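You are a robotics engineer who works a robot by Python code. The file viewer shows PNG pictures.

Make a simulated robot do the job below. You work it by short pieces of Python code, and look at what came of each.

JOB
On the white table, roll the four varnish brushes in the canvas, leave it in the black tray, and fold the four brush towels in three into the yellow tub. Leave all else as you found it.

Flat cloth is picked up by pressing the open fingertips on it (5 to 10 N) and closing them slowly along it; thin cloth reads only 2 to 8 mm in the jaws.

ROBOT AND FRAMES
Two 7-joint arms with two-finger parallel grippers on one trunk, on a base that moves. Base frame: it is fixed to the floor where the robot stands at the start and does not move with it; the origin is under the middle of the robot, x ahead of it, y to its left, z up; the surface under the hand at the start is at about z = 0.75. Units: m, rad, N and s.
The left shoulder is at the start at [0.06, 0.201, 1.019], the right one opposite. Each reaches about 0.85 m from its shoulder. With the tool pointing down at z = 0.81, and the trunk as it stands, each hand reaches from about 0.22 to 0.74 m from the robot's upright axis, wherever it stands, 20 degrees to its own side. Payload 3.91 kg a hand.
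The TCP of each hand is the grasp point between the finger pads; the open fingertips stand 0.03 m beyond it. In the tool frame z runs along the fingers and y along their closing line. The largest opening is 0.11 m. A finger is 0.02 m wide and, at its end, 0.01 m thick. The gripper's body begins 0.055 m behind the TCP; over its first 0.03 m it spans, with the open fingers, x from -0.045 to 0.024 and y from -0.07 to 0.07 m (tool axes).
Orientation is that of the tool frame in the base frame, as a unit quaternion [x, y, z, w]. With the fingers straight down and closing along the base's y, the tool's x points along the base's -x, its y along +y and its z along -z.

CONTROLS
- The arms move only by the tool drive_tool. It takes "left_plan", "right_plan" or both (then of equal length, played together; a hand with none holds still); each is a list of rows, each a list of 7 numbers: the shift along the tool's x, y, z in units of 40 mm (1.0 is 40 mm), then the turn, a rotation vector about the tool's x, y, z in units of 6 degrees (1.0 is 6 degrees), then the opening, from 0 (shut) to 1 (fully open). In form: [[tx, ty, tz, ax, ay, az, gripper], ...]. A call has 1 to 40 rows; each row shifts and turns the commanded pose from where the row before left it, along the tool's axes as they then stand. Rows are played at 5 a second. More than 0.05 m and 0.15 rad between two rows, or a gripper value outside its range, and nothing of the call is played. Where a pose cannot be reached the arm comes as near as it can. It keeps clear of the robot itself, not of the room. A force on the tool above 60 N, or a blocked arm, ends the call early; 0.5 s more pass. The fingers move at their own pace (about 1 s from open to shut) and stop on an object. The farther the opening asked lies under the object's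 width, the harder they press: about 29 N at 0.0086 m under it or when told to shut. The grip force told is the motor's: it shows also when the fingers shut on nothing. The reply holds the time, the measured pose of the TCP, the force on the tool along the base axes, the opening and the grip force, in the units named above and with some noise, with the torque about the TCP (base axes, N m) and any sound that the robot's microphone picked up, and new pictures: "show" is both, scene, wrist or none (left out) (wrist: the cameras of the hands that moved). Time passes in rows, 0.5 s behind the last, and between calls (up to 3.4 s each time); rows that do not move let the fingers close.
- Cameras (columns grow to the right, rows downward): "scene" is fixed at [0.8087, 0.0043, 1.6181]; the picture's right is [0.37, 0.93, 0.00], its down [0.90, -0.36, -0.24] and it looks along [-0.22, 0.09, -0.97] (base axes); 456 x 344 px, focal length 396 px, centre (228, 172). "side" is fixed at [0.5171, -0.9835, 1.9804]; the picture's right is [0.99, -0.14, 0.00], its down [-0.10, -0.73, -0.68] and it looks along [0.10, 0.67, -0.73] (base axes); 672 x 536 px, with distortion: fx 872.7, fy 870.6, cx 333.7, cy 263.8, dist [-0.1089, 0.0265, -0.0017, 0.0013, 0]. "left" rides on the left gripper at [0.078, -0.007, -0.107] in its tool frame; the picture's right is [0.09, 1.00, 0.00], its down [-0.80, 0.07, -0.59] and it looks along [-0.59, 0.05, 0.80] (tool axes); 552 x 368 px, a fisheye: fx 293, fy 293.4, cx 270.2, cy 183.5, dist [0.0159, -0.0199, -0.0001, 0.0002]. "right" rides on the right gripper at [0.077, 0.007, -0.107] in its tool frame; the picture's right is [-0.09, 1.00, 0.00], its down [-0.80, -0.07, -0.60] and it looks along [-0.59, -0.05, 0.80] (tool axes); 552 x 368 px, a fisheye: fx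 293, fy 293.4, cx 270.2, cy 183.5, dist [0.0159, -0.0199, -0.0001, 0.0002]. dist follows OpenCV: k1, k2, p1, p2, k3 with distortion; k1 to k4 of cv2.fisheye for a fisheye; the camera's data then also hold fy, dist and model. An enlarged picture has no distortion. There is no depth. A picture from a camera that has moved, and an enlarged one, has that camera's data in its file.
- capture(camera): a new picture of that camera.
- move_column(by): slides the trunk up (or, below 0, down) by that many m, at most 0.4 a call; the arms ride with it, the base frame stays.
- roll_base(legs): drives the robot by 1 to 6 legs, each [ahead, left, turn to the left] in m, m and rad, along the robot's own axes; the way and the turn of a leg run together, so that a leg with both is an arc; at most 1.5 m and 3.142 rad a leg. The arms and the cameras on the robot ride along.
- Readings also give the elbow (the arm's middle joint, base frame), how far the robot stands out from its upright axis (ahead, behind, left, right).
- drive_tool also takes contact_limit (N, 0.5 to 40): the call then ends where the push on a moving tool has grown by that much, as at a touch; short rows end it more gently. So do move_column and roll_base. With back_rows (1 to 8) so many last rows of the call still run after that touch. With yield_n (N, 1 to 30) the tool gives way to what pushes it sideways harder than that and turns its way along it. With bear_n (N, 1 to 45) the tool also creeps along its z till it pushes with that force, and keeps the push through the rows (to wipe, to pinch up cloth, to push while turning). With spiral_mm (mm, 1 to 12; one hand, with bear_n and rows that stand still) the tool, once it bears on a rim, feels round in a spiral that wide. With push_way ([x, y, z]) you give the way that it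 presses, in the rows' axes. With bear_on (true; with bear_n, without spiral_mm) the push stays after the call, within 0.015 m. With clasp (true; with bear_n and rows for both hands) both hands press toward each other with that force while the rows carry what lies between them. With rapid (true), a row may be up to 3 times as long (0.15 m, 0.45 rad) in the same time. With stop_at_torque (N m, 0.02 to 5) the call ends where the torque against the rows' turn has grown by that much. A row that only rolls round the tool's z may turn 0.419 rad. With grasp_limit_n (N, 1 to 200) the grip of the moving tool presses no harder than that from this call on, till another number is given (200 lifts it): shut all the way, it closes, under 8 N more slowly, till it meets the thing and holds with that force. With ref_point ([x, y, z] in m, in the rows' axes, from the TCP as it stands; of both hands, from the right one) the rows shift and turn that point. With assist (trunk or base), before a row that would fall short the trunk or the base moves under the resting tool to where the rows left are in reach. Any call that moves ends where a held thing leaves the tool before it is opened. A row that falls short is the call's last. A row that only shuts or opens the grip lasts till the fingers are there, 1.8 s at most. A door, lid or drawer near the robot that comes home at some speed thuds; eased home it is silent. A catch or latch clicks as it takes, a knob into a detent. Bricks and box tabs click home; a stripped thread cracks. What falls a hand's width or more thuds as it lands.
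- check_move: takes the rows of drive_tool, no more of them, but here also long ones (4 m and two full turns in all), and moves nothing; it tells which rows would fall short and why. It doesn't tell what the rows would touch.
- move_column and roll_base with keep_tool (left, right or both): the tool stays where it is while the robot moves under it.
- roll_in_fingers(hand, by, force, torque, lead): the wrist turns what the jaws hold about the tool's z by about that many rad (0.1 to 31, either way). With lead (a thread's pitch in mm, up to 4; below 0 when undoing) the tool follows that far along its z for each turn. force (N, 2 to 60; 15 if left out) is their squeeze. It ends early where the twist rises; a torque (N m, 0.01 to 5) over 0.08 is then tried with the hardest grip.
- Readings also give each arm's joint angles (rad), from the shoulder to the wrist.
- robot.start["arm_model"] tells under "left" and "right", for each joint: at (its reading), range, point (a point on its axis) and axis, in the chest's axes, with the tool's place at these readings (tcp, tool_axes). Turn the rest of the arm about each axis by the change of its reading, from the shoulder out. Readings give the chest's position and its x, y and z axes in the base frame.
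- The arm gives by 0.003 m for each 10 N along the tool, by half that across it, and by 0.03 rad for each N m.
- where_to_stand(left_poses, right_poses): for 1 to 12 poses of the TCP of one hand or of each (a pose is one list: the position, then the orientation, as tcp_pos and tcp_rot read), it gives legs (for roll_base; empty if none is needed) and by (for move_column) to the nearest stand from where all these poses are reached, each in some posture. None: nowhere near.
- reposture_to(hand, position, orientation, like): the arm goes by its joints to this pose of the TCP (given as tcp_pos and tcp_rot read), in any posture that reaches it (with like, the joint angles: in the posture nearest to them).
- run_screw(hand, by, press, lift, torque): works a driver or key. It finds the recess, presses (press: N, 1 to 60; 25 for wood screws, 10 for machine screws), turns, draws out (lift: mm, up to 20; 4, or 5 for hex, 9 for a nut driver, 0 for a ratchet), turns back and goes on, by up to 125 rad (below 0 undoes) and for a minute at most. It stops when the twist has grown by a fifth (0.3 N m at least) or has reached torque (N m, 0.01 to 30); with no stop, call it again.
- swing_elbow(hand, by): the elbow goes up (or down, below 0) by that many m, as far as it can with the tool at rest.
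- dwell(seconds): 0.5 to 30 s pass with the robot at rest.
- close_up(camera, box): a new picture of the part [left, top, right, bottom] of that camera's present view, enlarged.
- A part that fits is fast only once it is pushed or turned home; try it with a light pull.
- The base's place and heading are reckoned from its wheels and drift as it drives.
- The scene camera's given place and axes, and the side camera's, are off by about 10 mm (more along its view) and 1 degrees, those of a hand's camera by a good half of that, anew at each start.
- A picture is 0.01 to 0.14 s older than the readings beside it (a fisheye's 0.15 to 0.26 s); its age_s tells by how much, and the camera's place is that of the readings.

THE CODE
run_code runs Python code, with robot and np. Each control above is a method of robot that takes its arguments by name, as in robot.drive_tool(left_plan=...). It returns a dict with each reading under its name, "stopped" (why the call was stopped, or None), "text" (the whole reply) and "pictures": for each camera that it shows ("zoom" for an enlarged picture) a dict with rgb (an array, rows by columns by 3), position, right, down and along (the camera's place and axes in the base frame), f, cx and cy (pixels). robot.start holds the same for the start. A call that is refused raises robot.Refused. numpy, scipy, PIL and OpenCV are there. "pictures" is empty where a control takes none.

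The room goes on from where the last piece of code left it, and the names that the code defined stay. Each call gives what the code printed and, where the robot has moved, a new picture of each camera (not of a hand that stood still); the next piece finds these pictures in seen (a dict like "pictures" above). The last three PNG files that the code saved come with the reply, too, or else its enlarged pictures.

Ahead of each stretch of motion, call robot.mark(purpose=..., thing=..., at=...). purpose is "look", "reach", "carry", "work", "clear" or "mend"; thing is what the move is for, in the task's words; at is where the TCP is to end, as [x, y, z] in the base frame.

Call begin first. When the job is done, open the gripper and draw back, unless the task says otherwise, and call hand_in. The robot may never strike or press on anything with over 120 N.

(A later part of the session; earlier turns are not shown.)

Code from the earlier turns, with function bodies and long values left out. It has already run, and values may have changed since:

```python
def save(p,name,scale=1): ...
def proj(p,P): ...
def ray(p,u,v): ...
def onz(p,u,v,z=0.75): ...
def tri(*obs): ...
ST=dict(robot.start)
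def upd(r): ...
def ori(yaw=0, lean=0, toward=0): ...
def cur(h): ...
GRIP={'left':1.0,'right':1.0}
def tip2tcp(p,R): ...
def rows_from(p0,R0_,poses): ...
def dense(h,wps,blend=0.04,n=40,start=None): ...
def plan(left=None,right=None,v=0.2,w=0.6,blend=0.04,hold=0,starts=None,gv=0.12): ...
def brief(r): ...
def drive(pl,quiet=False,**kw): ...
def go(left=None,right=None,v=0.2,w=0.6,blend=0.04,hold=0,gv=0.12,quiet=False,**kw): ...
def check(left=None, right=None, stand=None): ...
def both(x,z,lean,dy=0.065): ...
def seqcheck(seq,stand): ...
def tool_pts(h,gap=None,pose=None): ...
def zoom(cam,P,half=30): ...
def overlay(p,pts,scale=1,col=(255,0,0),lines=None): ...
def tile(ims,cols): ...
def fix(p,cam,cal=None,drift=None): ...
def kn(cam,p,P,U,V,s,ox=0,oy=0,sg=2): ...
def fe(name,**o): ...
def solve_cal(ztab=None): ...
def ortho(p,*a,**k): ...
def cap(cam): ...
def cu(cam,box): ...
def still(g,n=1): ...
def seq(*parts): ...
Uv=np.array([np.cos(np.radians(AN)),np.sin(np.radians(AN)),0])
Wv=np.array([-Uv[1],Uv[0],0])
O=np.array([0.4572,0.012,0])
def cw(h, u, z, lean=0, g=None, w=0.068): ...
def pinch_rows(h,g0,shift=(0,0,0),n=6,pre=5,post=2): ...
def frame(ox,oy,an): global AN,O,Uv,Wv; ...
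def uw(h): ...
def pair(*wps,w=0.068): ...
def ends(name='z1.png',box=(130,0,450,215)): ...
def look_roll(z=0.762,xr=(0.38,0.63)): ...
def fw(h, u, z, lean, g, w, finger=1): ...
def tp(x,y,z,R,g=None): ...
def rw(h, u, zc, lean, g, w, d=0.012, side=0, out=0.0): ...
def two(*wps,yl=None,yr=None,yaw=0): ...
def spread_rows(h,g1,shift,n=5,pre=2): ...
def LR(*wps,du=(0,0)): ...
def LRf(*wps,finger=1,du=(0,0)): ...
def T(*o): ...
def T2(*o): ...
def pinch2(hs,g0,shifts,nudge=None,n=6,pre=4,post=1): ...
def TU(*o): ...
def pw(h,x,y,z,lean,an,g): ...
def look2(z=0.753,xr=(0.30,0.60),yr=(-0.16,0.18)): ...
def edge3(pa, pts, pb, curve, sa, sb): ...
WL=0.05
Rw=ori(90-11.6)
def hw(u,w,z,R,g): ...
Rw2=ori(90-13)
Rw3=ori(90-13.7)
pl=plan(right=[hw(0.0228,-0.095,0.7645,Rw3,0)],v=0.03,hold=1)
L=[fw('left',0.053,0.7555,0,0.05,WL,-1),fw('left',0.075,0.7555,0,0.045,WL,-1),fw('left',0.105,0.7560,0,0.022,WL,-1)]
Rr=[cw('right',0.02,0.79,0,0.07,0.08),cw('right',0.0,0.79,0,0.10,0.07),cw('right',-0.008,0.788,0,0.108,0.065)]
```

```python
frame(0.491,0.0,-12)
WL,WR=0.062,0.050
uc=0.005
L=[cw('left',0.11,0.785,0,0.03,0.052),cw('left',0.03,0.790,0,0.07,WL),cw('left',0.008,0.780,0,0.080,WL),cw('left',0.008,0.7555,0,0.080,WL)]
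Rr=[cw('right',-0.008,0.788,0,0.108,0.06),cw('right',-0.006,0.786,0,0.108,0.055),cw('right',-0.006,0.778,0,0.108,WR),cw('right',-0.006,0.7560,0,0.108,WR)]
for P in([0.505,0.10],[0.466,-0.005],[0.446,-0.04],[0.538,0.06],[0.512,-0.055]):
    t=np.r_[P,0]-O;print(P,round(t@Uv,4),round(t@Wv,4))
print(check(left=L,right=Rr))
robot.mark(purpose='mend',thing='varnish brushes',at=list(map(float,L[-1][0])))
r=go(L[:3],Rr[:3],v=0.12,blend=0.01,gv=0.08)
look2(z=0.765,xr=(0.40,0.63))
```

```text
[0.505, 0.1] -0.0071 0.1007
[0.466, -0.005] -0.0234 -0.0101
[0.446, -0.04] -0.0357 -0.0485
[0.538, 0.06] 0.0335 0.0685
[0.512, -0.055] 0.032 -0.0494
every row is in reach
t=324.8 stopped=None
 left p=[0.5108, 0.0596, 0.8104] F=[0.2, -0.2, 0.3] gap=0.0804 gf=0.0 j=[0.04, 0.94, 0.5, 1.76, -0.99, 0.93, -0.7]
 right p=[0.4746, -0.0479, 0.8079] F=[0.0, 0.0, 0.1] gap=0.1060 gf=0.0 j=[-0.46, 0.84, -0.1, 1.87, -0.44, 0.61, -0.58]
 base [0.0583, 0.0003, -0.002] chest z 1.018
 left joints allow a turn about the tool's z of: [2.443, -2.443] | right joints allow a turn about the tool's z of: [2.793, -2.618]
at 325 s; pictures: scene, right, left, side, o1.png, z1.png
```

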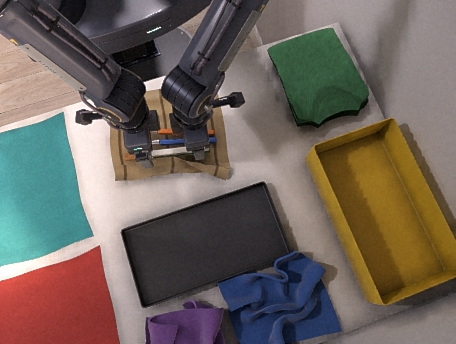

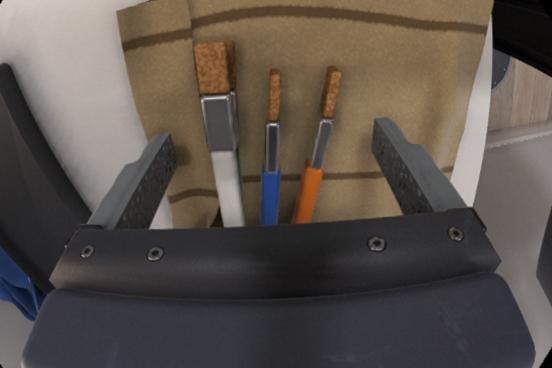

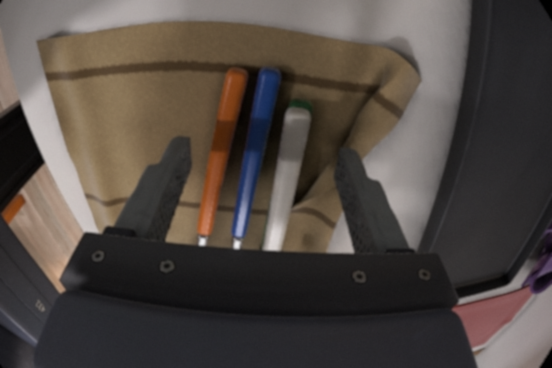

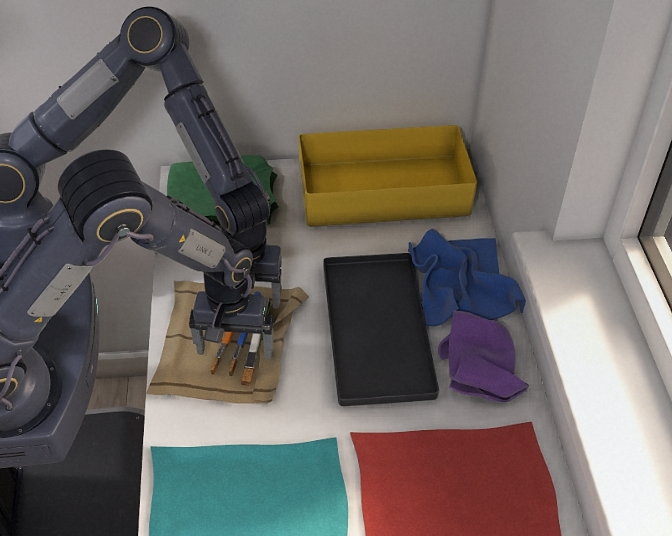

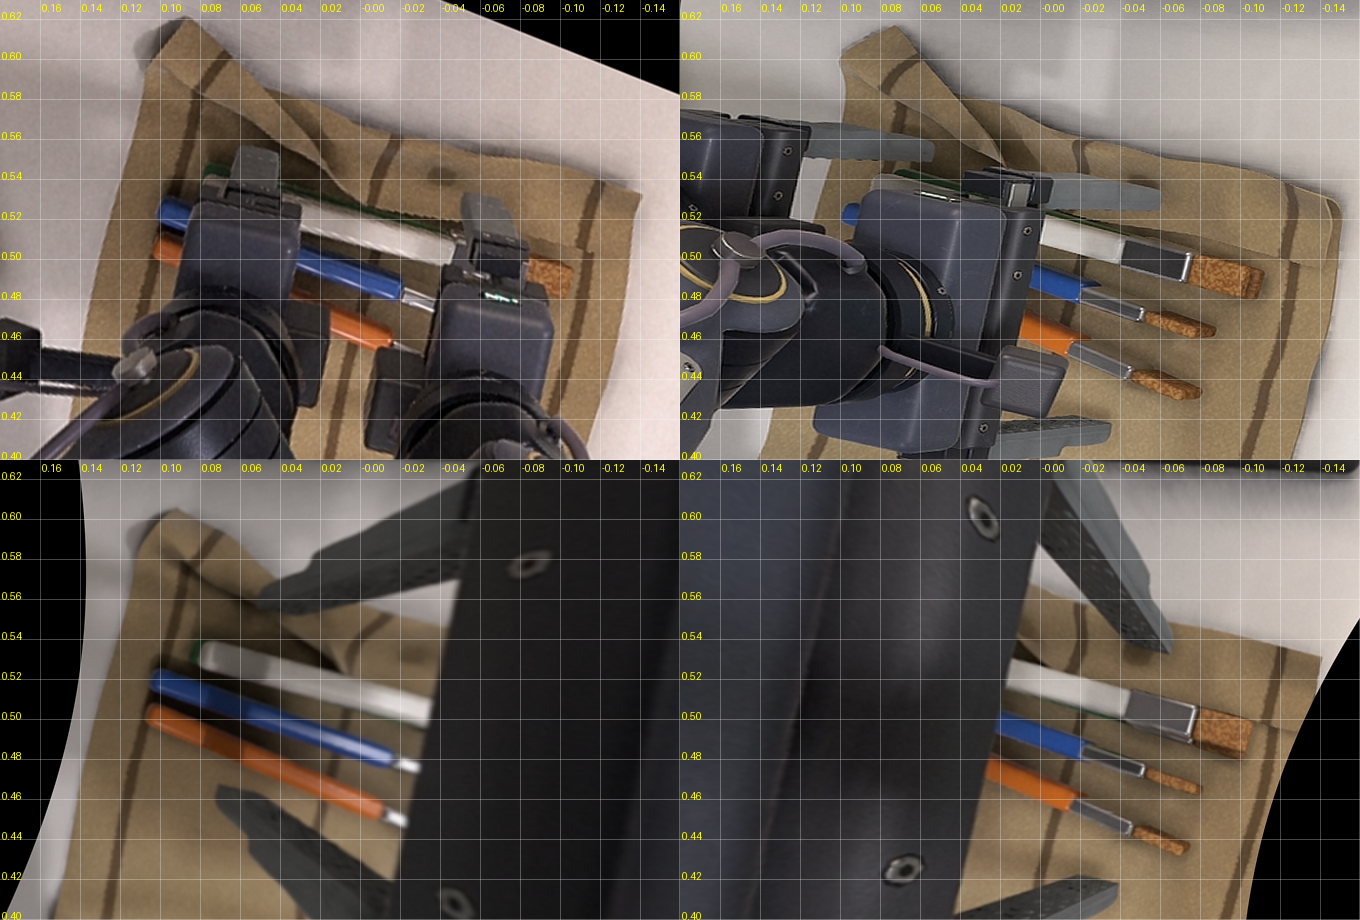

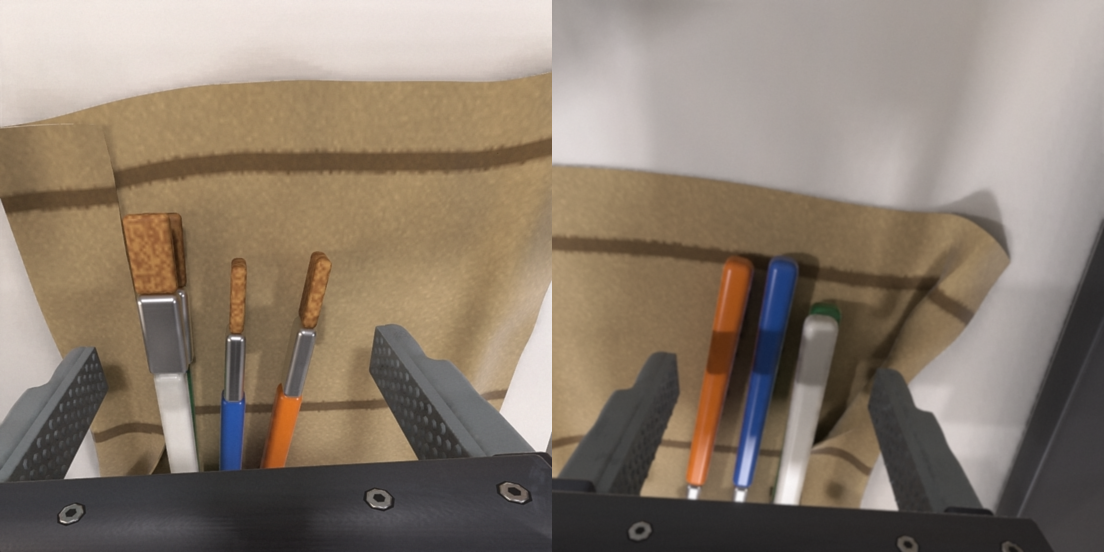

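```python
L=[cw('left',0.006,0.7555,0,0.078,WL),cw('left',0.005,0.7550,0,0.060,WL),cw('left',0.004,0.7550,0,0.0355,WL)]
Rr=[cw('right',-0.005,0.7560,0,0.096,WR),cw('right',0.000,0.7555,0,0.066,WR),cw('right',0.002,0.7555,0,0.0385,WR)]
robot.mark(purpose='mend',thing='varnish brushes',at=list(map(float,L[-1][0])))
r=go(L,Rr,v=0.06,blend=0.002,gv=0.025,hold=2)
look2(z=0.765,xr=(0.40,0.63))
```

```text
t=330.6 stopped=None
 left p=[0.5081, 0.06, 0.7847] F=[-0.8, 1.3, 1.4] gap=0.0380 gf=7.5 j=[0.04, 0.99, 0.48, 1.76, -1.05, 0.89, -0.65]
 right p=[0.4825, -0.0492, 0.7859] F=[1.2, -1.1, -0.3] gap=0.0386 gf=1.5 j=[-0.44, 0.9, -0.11, 1.85, -0.46, 0.56, -0.59]
 base [0.0583, 0.0003, -0.002] chest z 1.018
 left joints allow a turn about the tool's z of: [2.443, -2.618] | right joints allow a turn about the tool's z of: [2.618, -2.618]
at 331 s; pictures: scene, right, left, side, o1.png, z1.png
```

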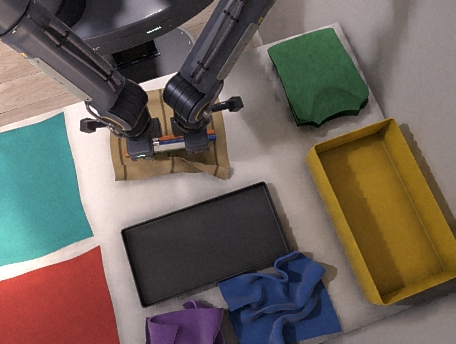

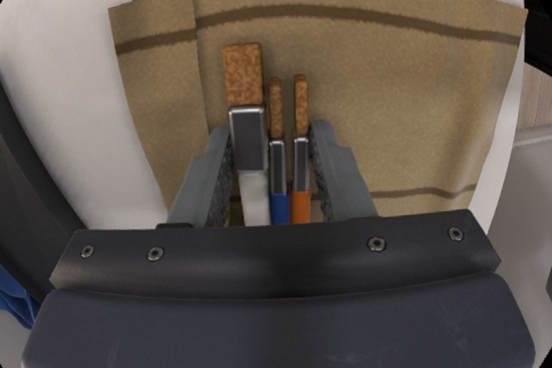

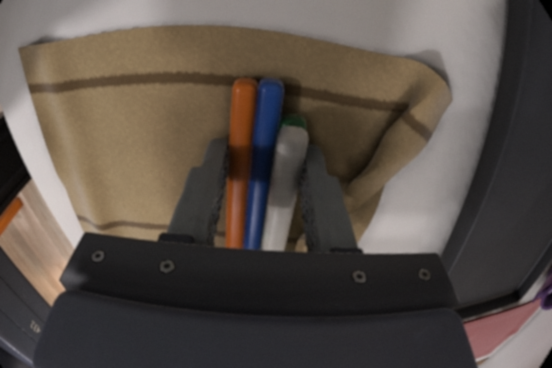

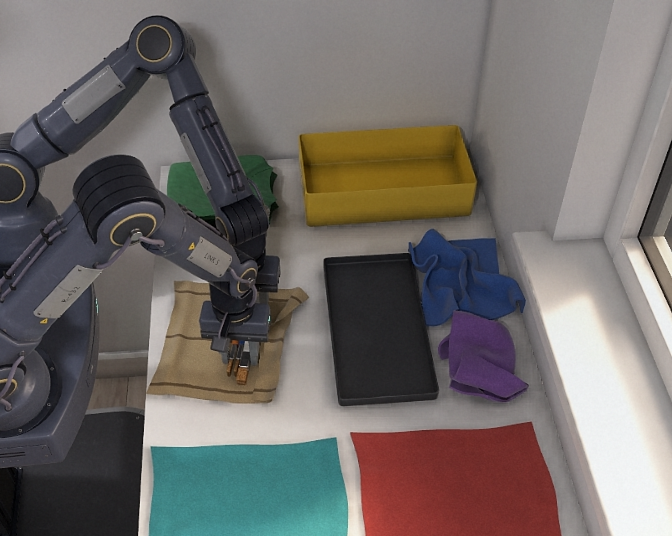

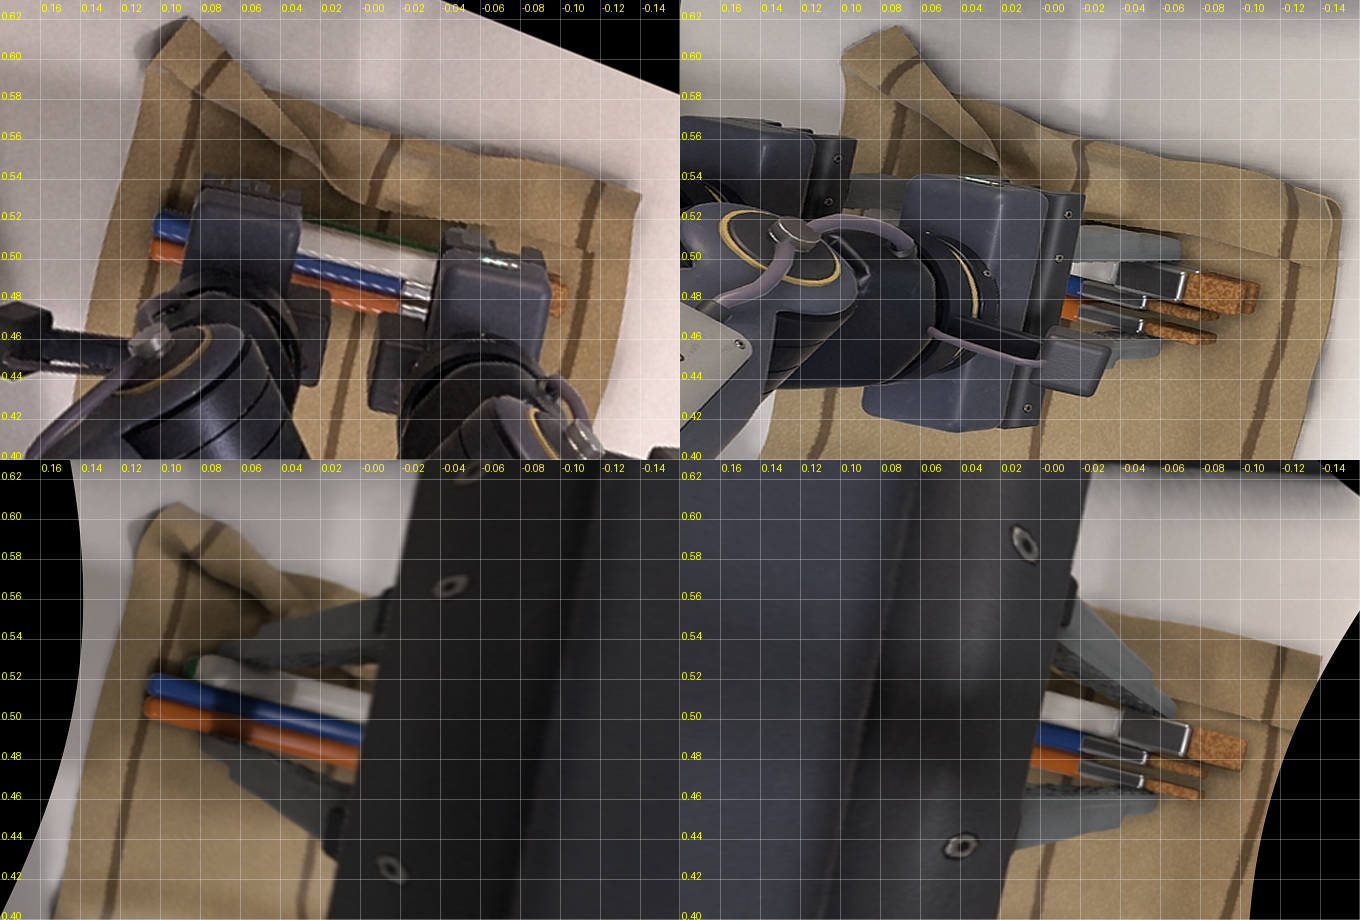

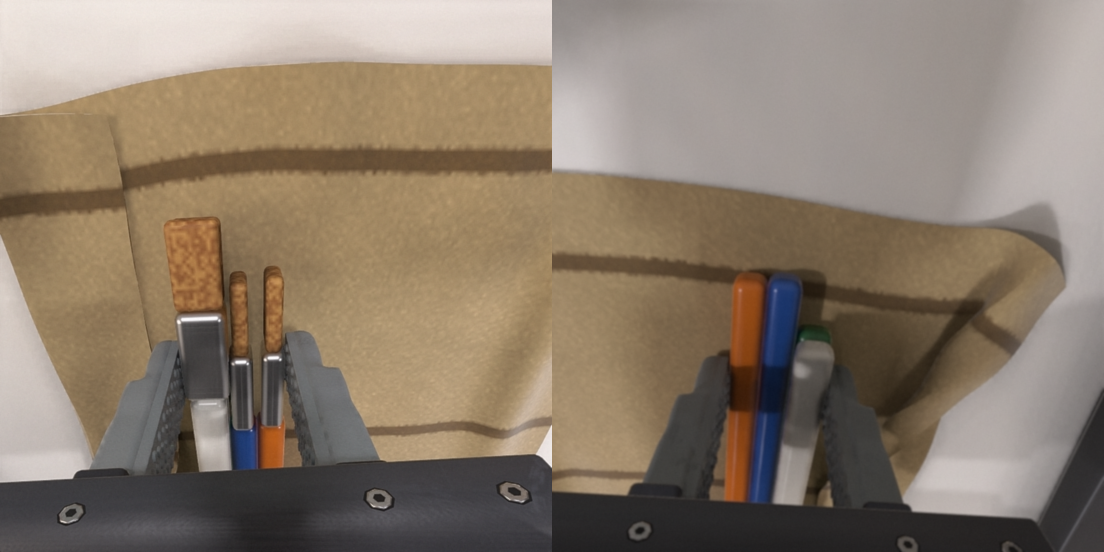

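```python
Rl=ori(-90-24)
L=[cw('left',0.004,0.7555,0,0.050,WL),cw('left',0.004,0.783,0,0.052,WL),tp(0.578,0.067,0.785,Rl,0.042),tp(0.580,0.066,0.7545,Rl,0.042)]
Rr=[cw('right',0.002,0.756,0,0.052,WR),cw('right',0.002,0.783,0,0.054,WR),cw('right',0.050,0.790,0,0.05,0.06),cw('right',0.055,0.792,0,0.05,0.062)]
print(check(left=L,right=Rr))
robot.mark(purpose='reach',thing='canvas',at=list(map(float,L[-1][0])))
r=go(L,Rr,v=[0.05,0.06,0.12,0.07],blend=[0.0,0.008,0.008],gv=0.025)
look2(z=0.765,xr=(0.44,0.65))
```

```text
every row is in reach
t=333.2 stopped=None
 left p=[0.5802, 0.0658, 0.7845] F=[-0.1, 0.0, 0.1] gap=0.0436 gf=0.0 j=[0.08, 1.09, 0.52, 1.49, -1.0, 1.01, -1.06]
 right p=[0.5322, -0.0718, 0.8217] F=[0.2, 0.2, 0.1] gap=0.0502 gf=0.1 j=[-0.35, 0.85, -0.07, 1.7, -0.43, 0.75, -0.73]
 base [0.0583, 0.0003, -0.002] chest z 1.018
 left joints allow a turn about the tool's z of: [1.92, -5.411] | right joints allow a turn about the tool's z of: [4.887, -2.618]
at 333 s; pictures: scene, right, left, side, o1.png, z1.png
```

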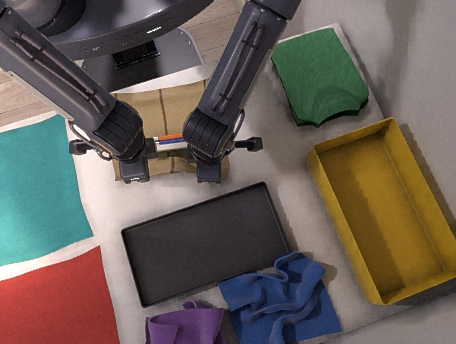

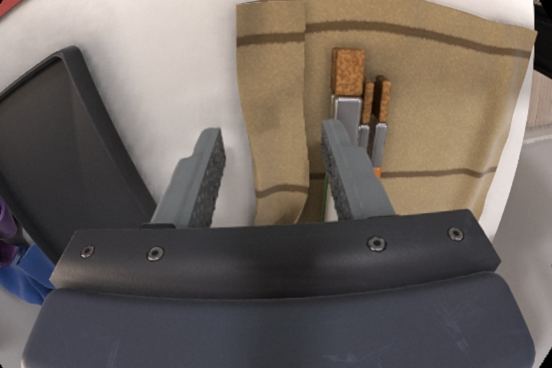

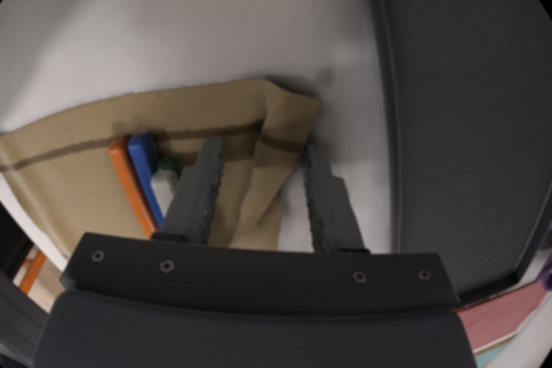

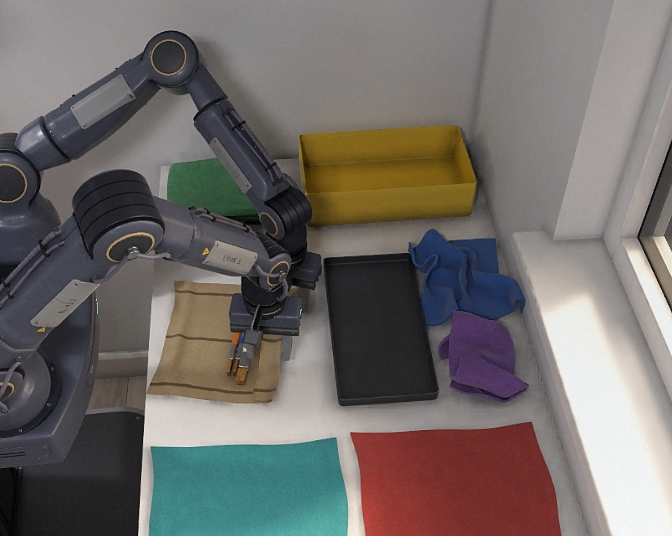

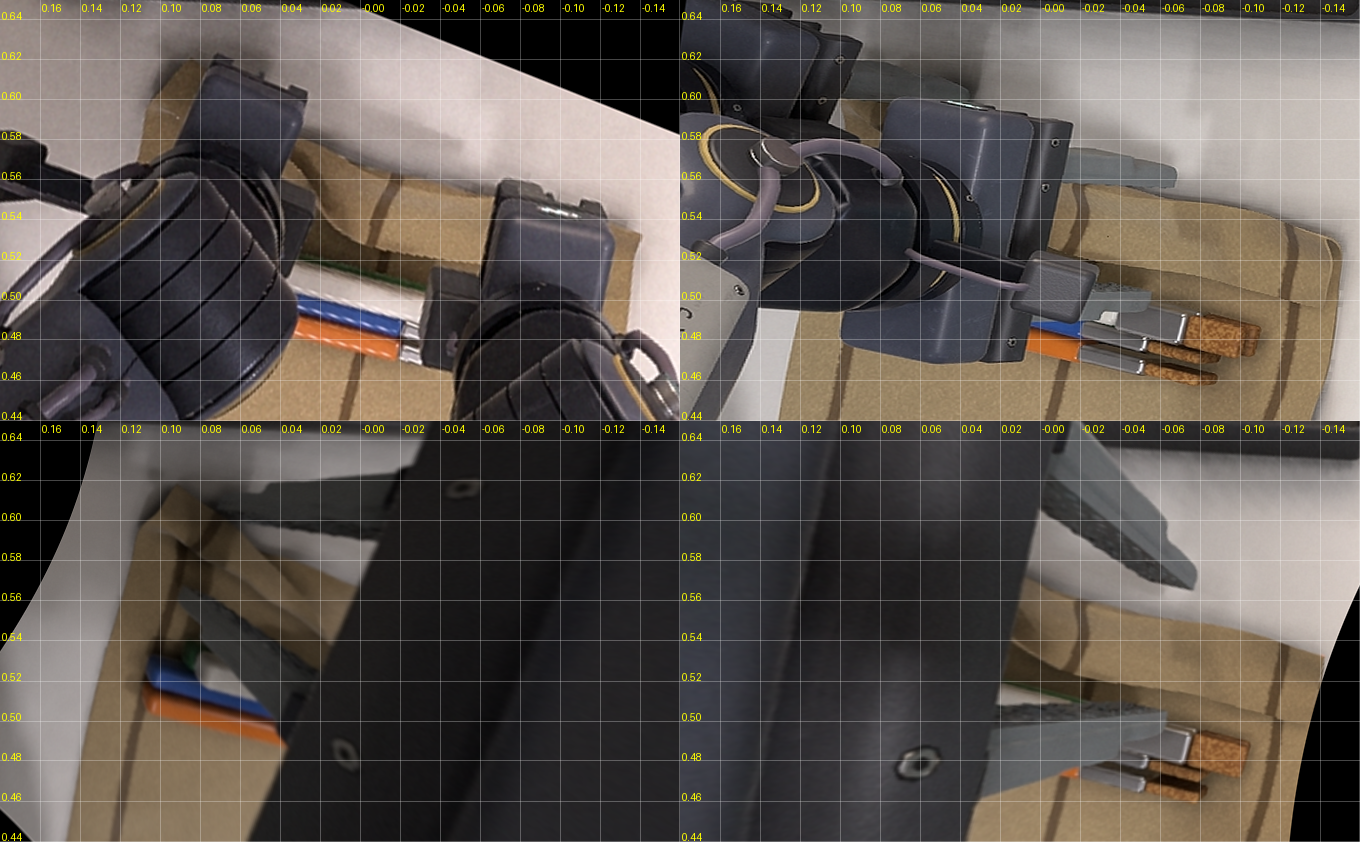

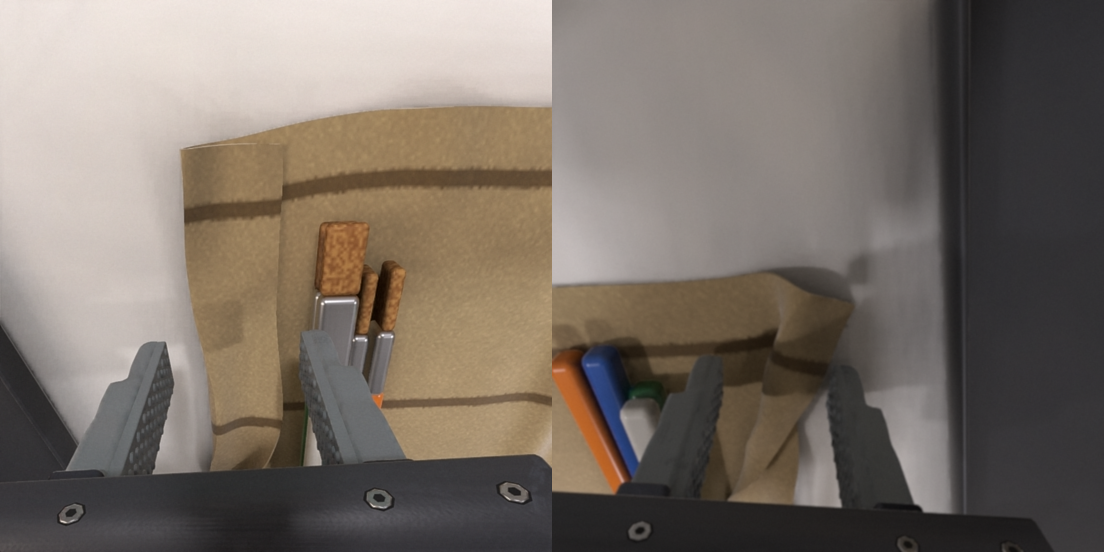

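```python
robot.mark(purpose='work',thing='canvas',at=list(map(float,cw('left',0.048,0.792,0,0,0.08)[0])))
pl=plan(left=[tp(0.580,0.066,0.7540,Rl,0.0)],gv=0.05);pl['left_plan']+=still(0,2)
r=drive(pl)
GRIP['left']=0
print(uw('left'))
r=go(left=[cw('left',0.066,0.775,0,0,0.082),cw('left',0.046,0.792,0,0,0.082)],v=0.06,blend=0.01)
look2(z=0.77,xr=(0.44,0.65));save(cu('side',[205,300,300,410]),'a.png',1.3)
```

```text
t=335.1 stopped=None
 left p=[0.5802, 0.0657, 0.7845] F=[-0.5, 0.0, 0.2] gap=0.0024 gf=29.5 j=[0.08, 1.09, 0.52, 1.49, -1.01, 1.0, -1.06]
 right p=[0.5321, -0.0717, 0.8217] F=[0.1, 0.1, 0.1] gap=0.0502 gf=0.0 j=[-0.35, 0.85, -0.07, 1.7, -0.43, 0.75, -0.73]
 base [0.0583, 0.0003, -0.002] chest z 1.018
 left joints allow a turn about the tool's z of: [1.92, -5.411]
[0.0738 0.0827 0.7545]
t=336.7 stopped=None
 left p=[0.5527, 0.0706, 0.8223] F=[0.0, 0.2, 0.1] gap=0.0024 gf=29.0 j=[0.07, 0.96, 0.53, 1.61, -0.96, 1.02, -0.83]
 right p=[0.5321, -0.0717, 0.8217] F=[0.3, 0.3, 0.1] gap=0.0502 gf=0.0 j=[-0.35, 0.85, -0.07, 1.7, -0.43, 0.75, -0.73]
 base [0.0583, 0.0003, -0.002] chest z 1.018
 left joints allow a turn about the tool's z of: [2.269, -5.236]
at 337 s; pictures: scene, left, side, o1.png, z1.png, a.png
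```

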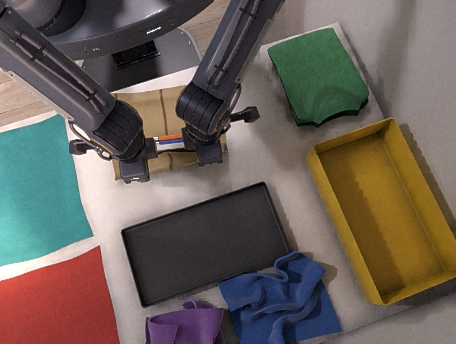

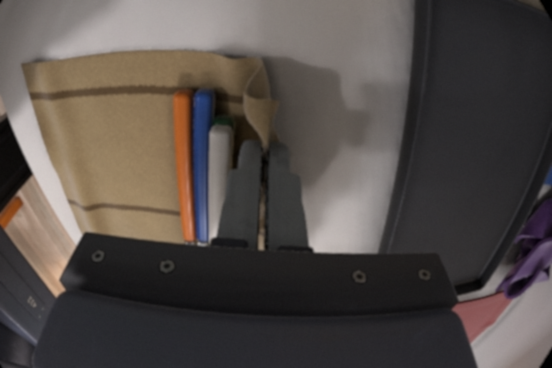

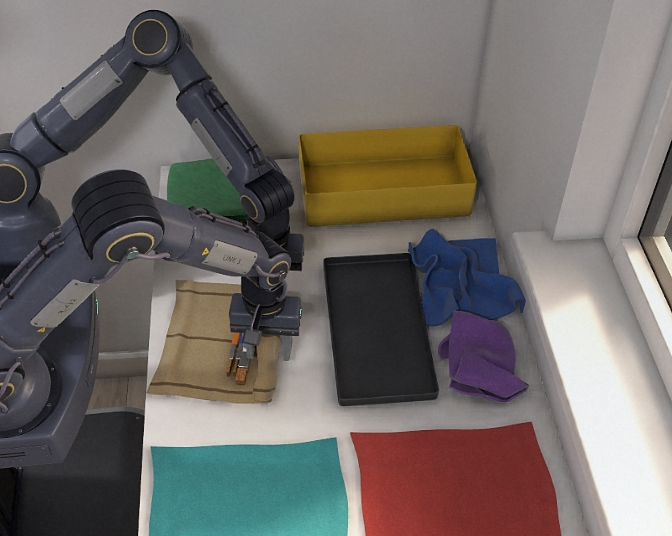

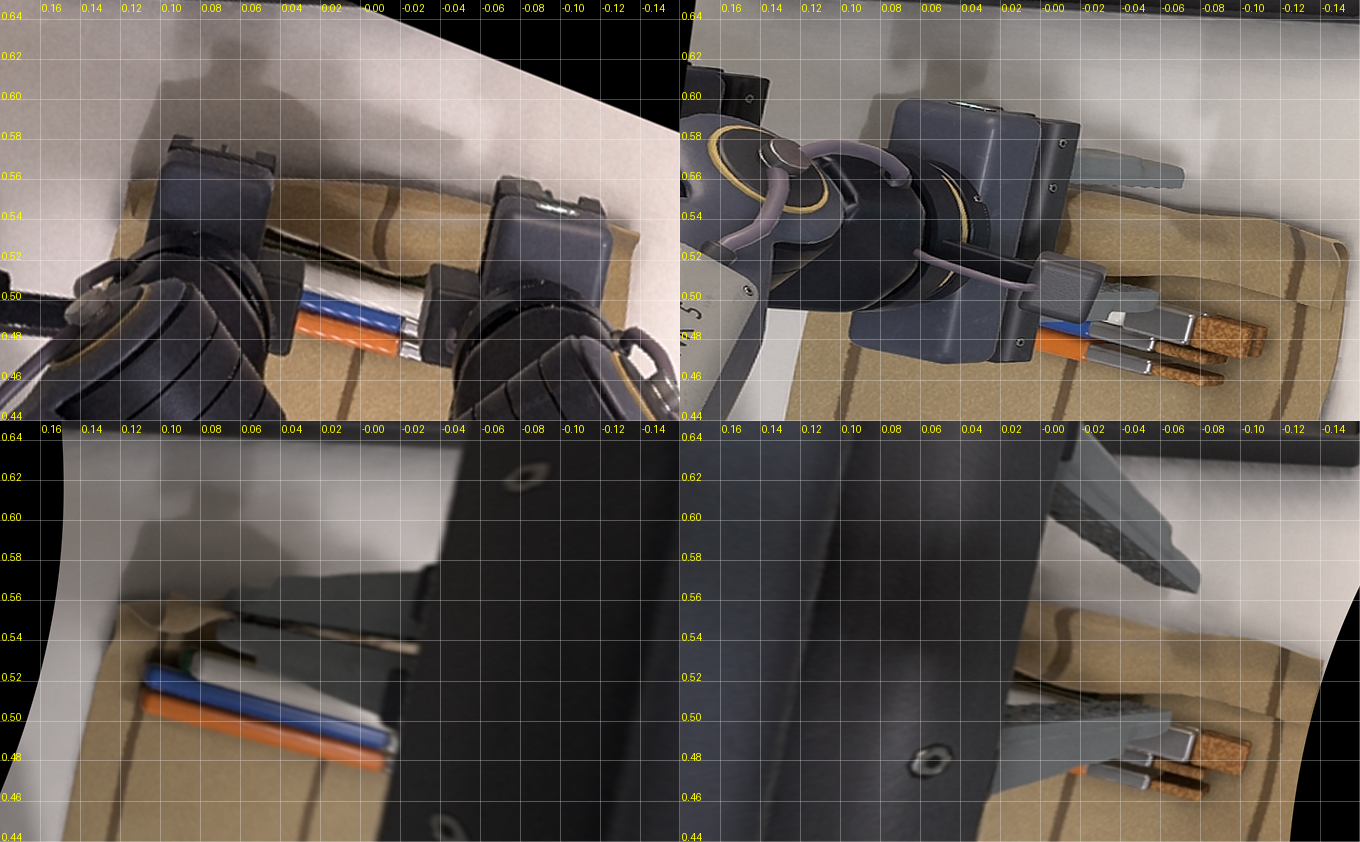

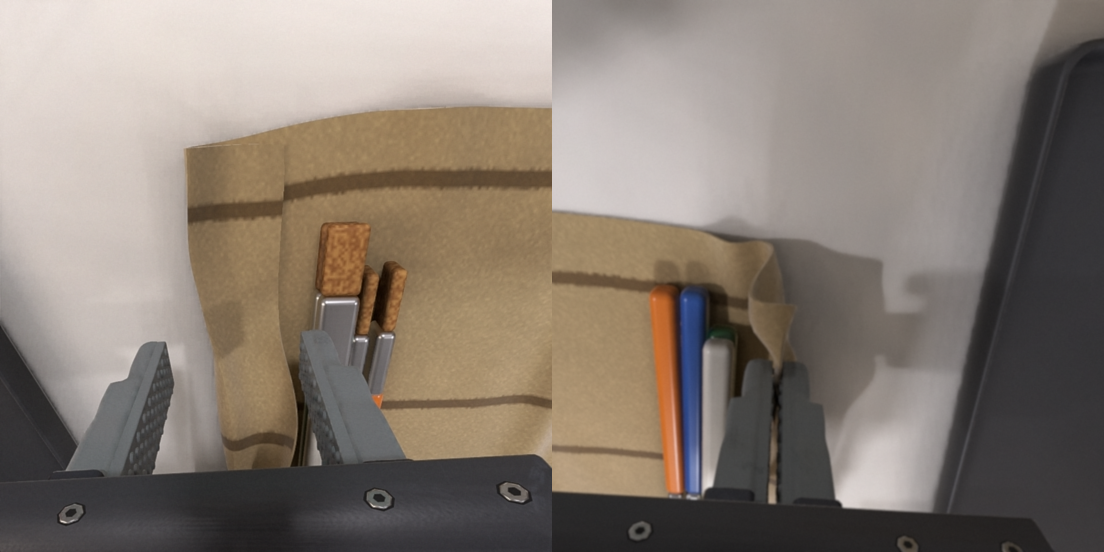

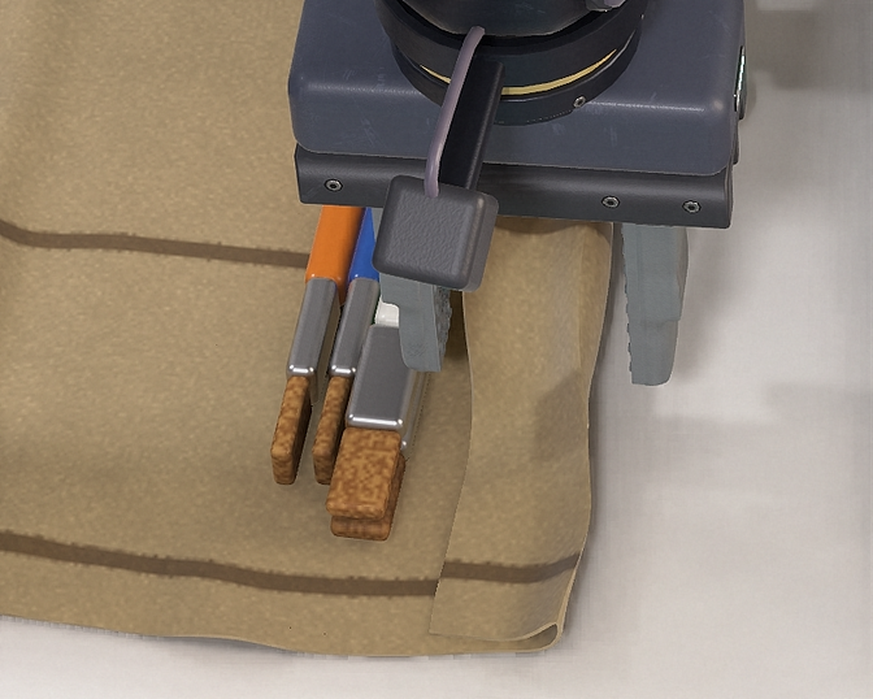

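```python
zr=cu('right',[200,20,400,240]);zs=cu('scene',[140,135,210,188]);zd=cu('side',[215,330,290,410])
save(zr,'a.png',1.5);save(zs,'b.png',2);save(zd,'c.png',1.5)
```

```text
at 337 s; pictures: a.png, b.png, c.png
```

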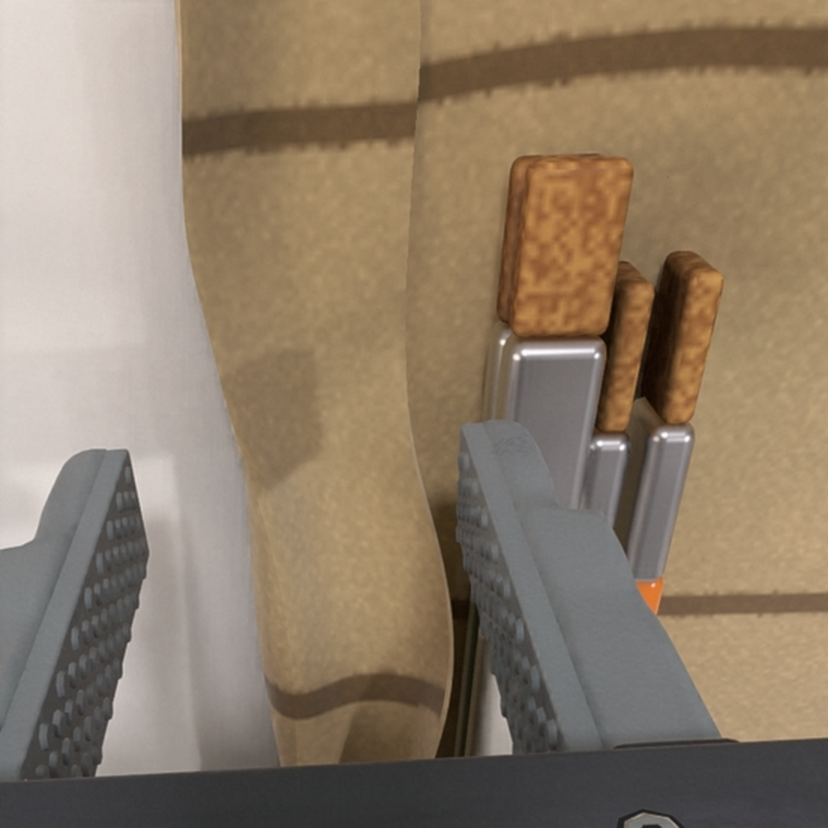

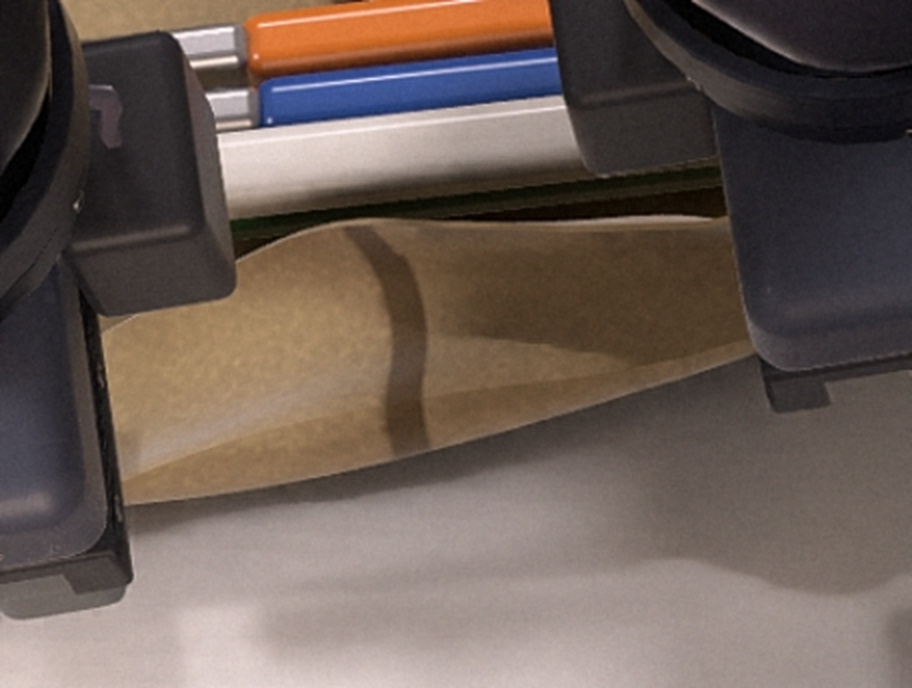

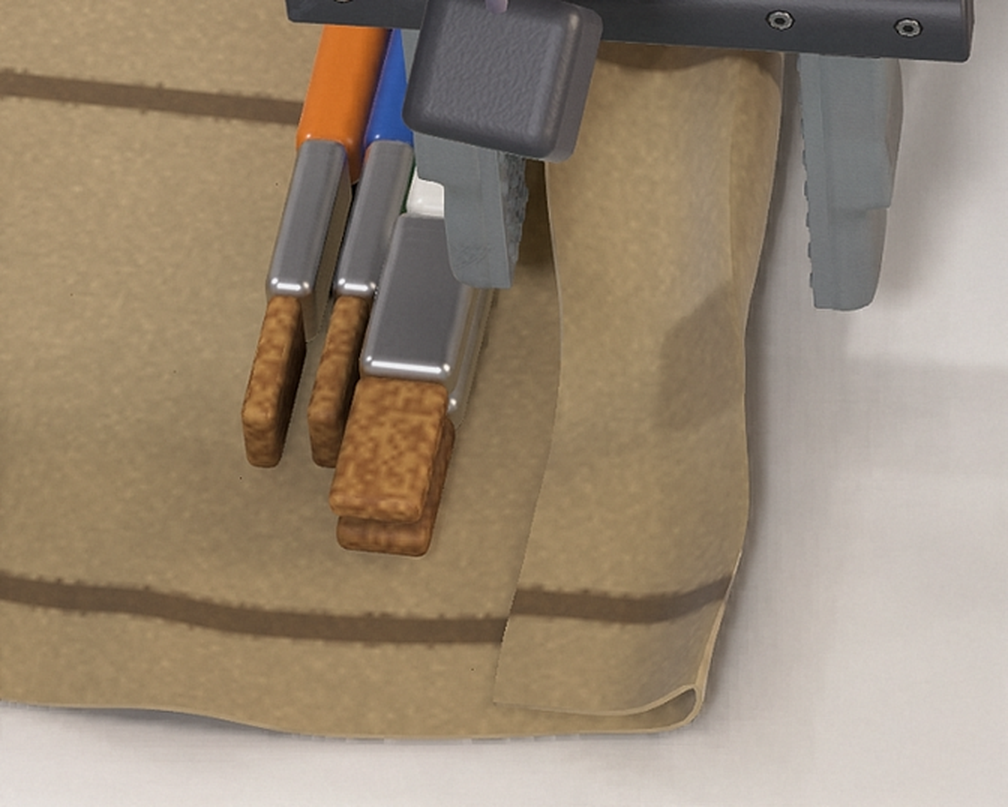

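```python
print('edge M',TU((zr,445,700,1.5),(zs,358,228,2)));print('fold M',TU((zr,268,690,1.5),(zs,411,452,2)))
print('edge R',TU((zr,417,118,1.5),(zd,513,602,1.5)));print('fold R',TU((zr,183,140,1.5),(zd,728,585,1.5)))
edge3(zs,[(310,228),(270,245),(238,260),(125,317),(108,328)],zr,[(445,700),(452,650),(447,600),(432,520),(412,430),(406,340),(410,240)],2,1.5)
print('white',TU((zr,520,350,1.5),(zd,443,372,1.5)),'green',TU((zr,503,338,1.5),(zd,455,405,1.5)))
```

```text
edge M (array([ 0.0303, -0.006 ,  0.7804]), [2.1, 1.9])
fold M (array([ 0.0674, -0.0033,  0.7703]), [0.5, 0.5])
edge R (array([ 0.0326, -0.1077,  0.7519]), [2.8, 2.6])
fold R (array([ 0.0701, -0.1095,  0.7638]), [2.4, 2.2])
[ 0.0315 -0.0132  0.7886] [1.5, 1.8]
[ 0.0298 -0.0211  0.7796] [0.0, 0.0]
[ 0.0301 -0.0273  0.7751] [0.0, 0.0]
[ 0.0337 -0.0489  0.765 ] [0.0, 0.0]
[ 0.0344 -0.0523  0.7627] [0.1, 0.1]
white (array([ 0.017 , -0.0737,  0.7696]), [3.2, 3.1]) green (array([ 0.0178, -0.0718,  0.7577]), [2.4, 2.5])
at 337 s; pictures: none, as the robot has not moved
```

```python
G=0.108;WRr=0.058
pre=plan(right=[fw('right',0.079,0.785,0,G,WRr,1),fw('right',0.078,0.758,0,G,WRr,1)],v=0.1,gv=0.09,blend=0.004)
robot.mark(purpose='work',thing='canvas',at=list(map(float,fw('right',0.03,0.776,0,G,WRr,1)[0])))
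r=drive(pre,quiet=True)
L=[cw('left',0.030,0.797,-12,0,0.082),cw('left',0.010,0.792,-30,0,0.082),cw('left',-0.003,0.784,-42,0,0.082)]
Rr=[fw('right',0.064,0.759,0,G,WRr,1),fw('right',0.044,0.761,0,G,WRr,1),fw('right',0.032,0.766,0,G,WRr,1)]
print(check(left=L,right=Rr))
r=go(L,Rr,v=0.05,w=0.45,blend=0.008)
look2(z=0.772,xr=(0.42,0.63));save(cu('side',[205,300,300,410]),'a.png',1.3)
```

```text
every row is in reach
t=340.9 stopped=None
 left p=[0.4854, 0.0852, 0.8066] F=[0.8, -0.1, 0.4] gap=0.0024 gf=28.9 j=[0.1, 0.89, 0.4, 2.35, -2.56, 0.92, 0.71]
 right p=[0.4578, -0.0525, 0.7961] F=[0.2, 0.0, 0.1] gap=0.1074 gf=0.1 j=[-0.48, 0.84, -0.12, 1.94, -0.47, 0.54, -0.55]
 base [0.0583, 0.0003, -0.002] chest z 1.018
 left joints allow a turn about the tool's z of: [4.363, -3.665] | right joints allow a turn about the tool's z of: [4.887, -2.967]
at 341 s; pictures: scene, right, left, side, o1.png, z1.png, a.png
```

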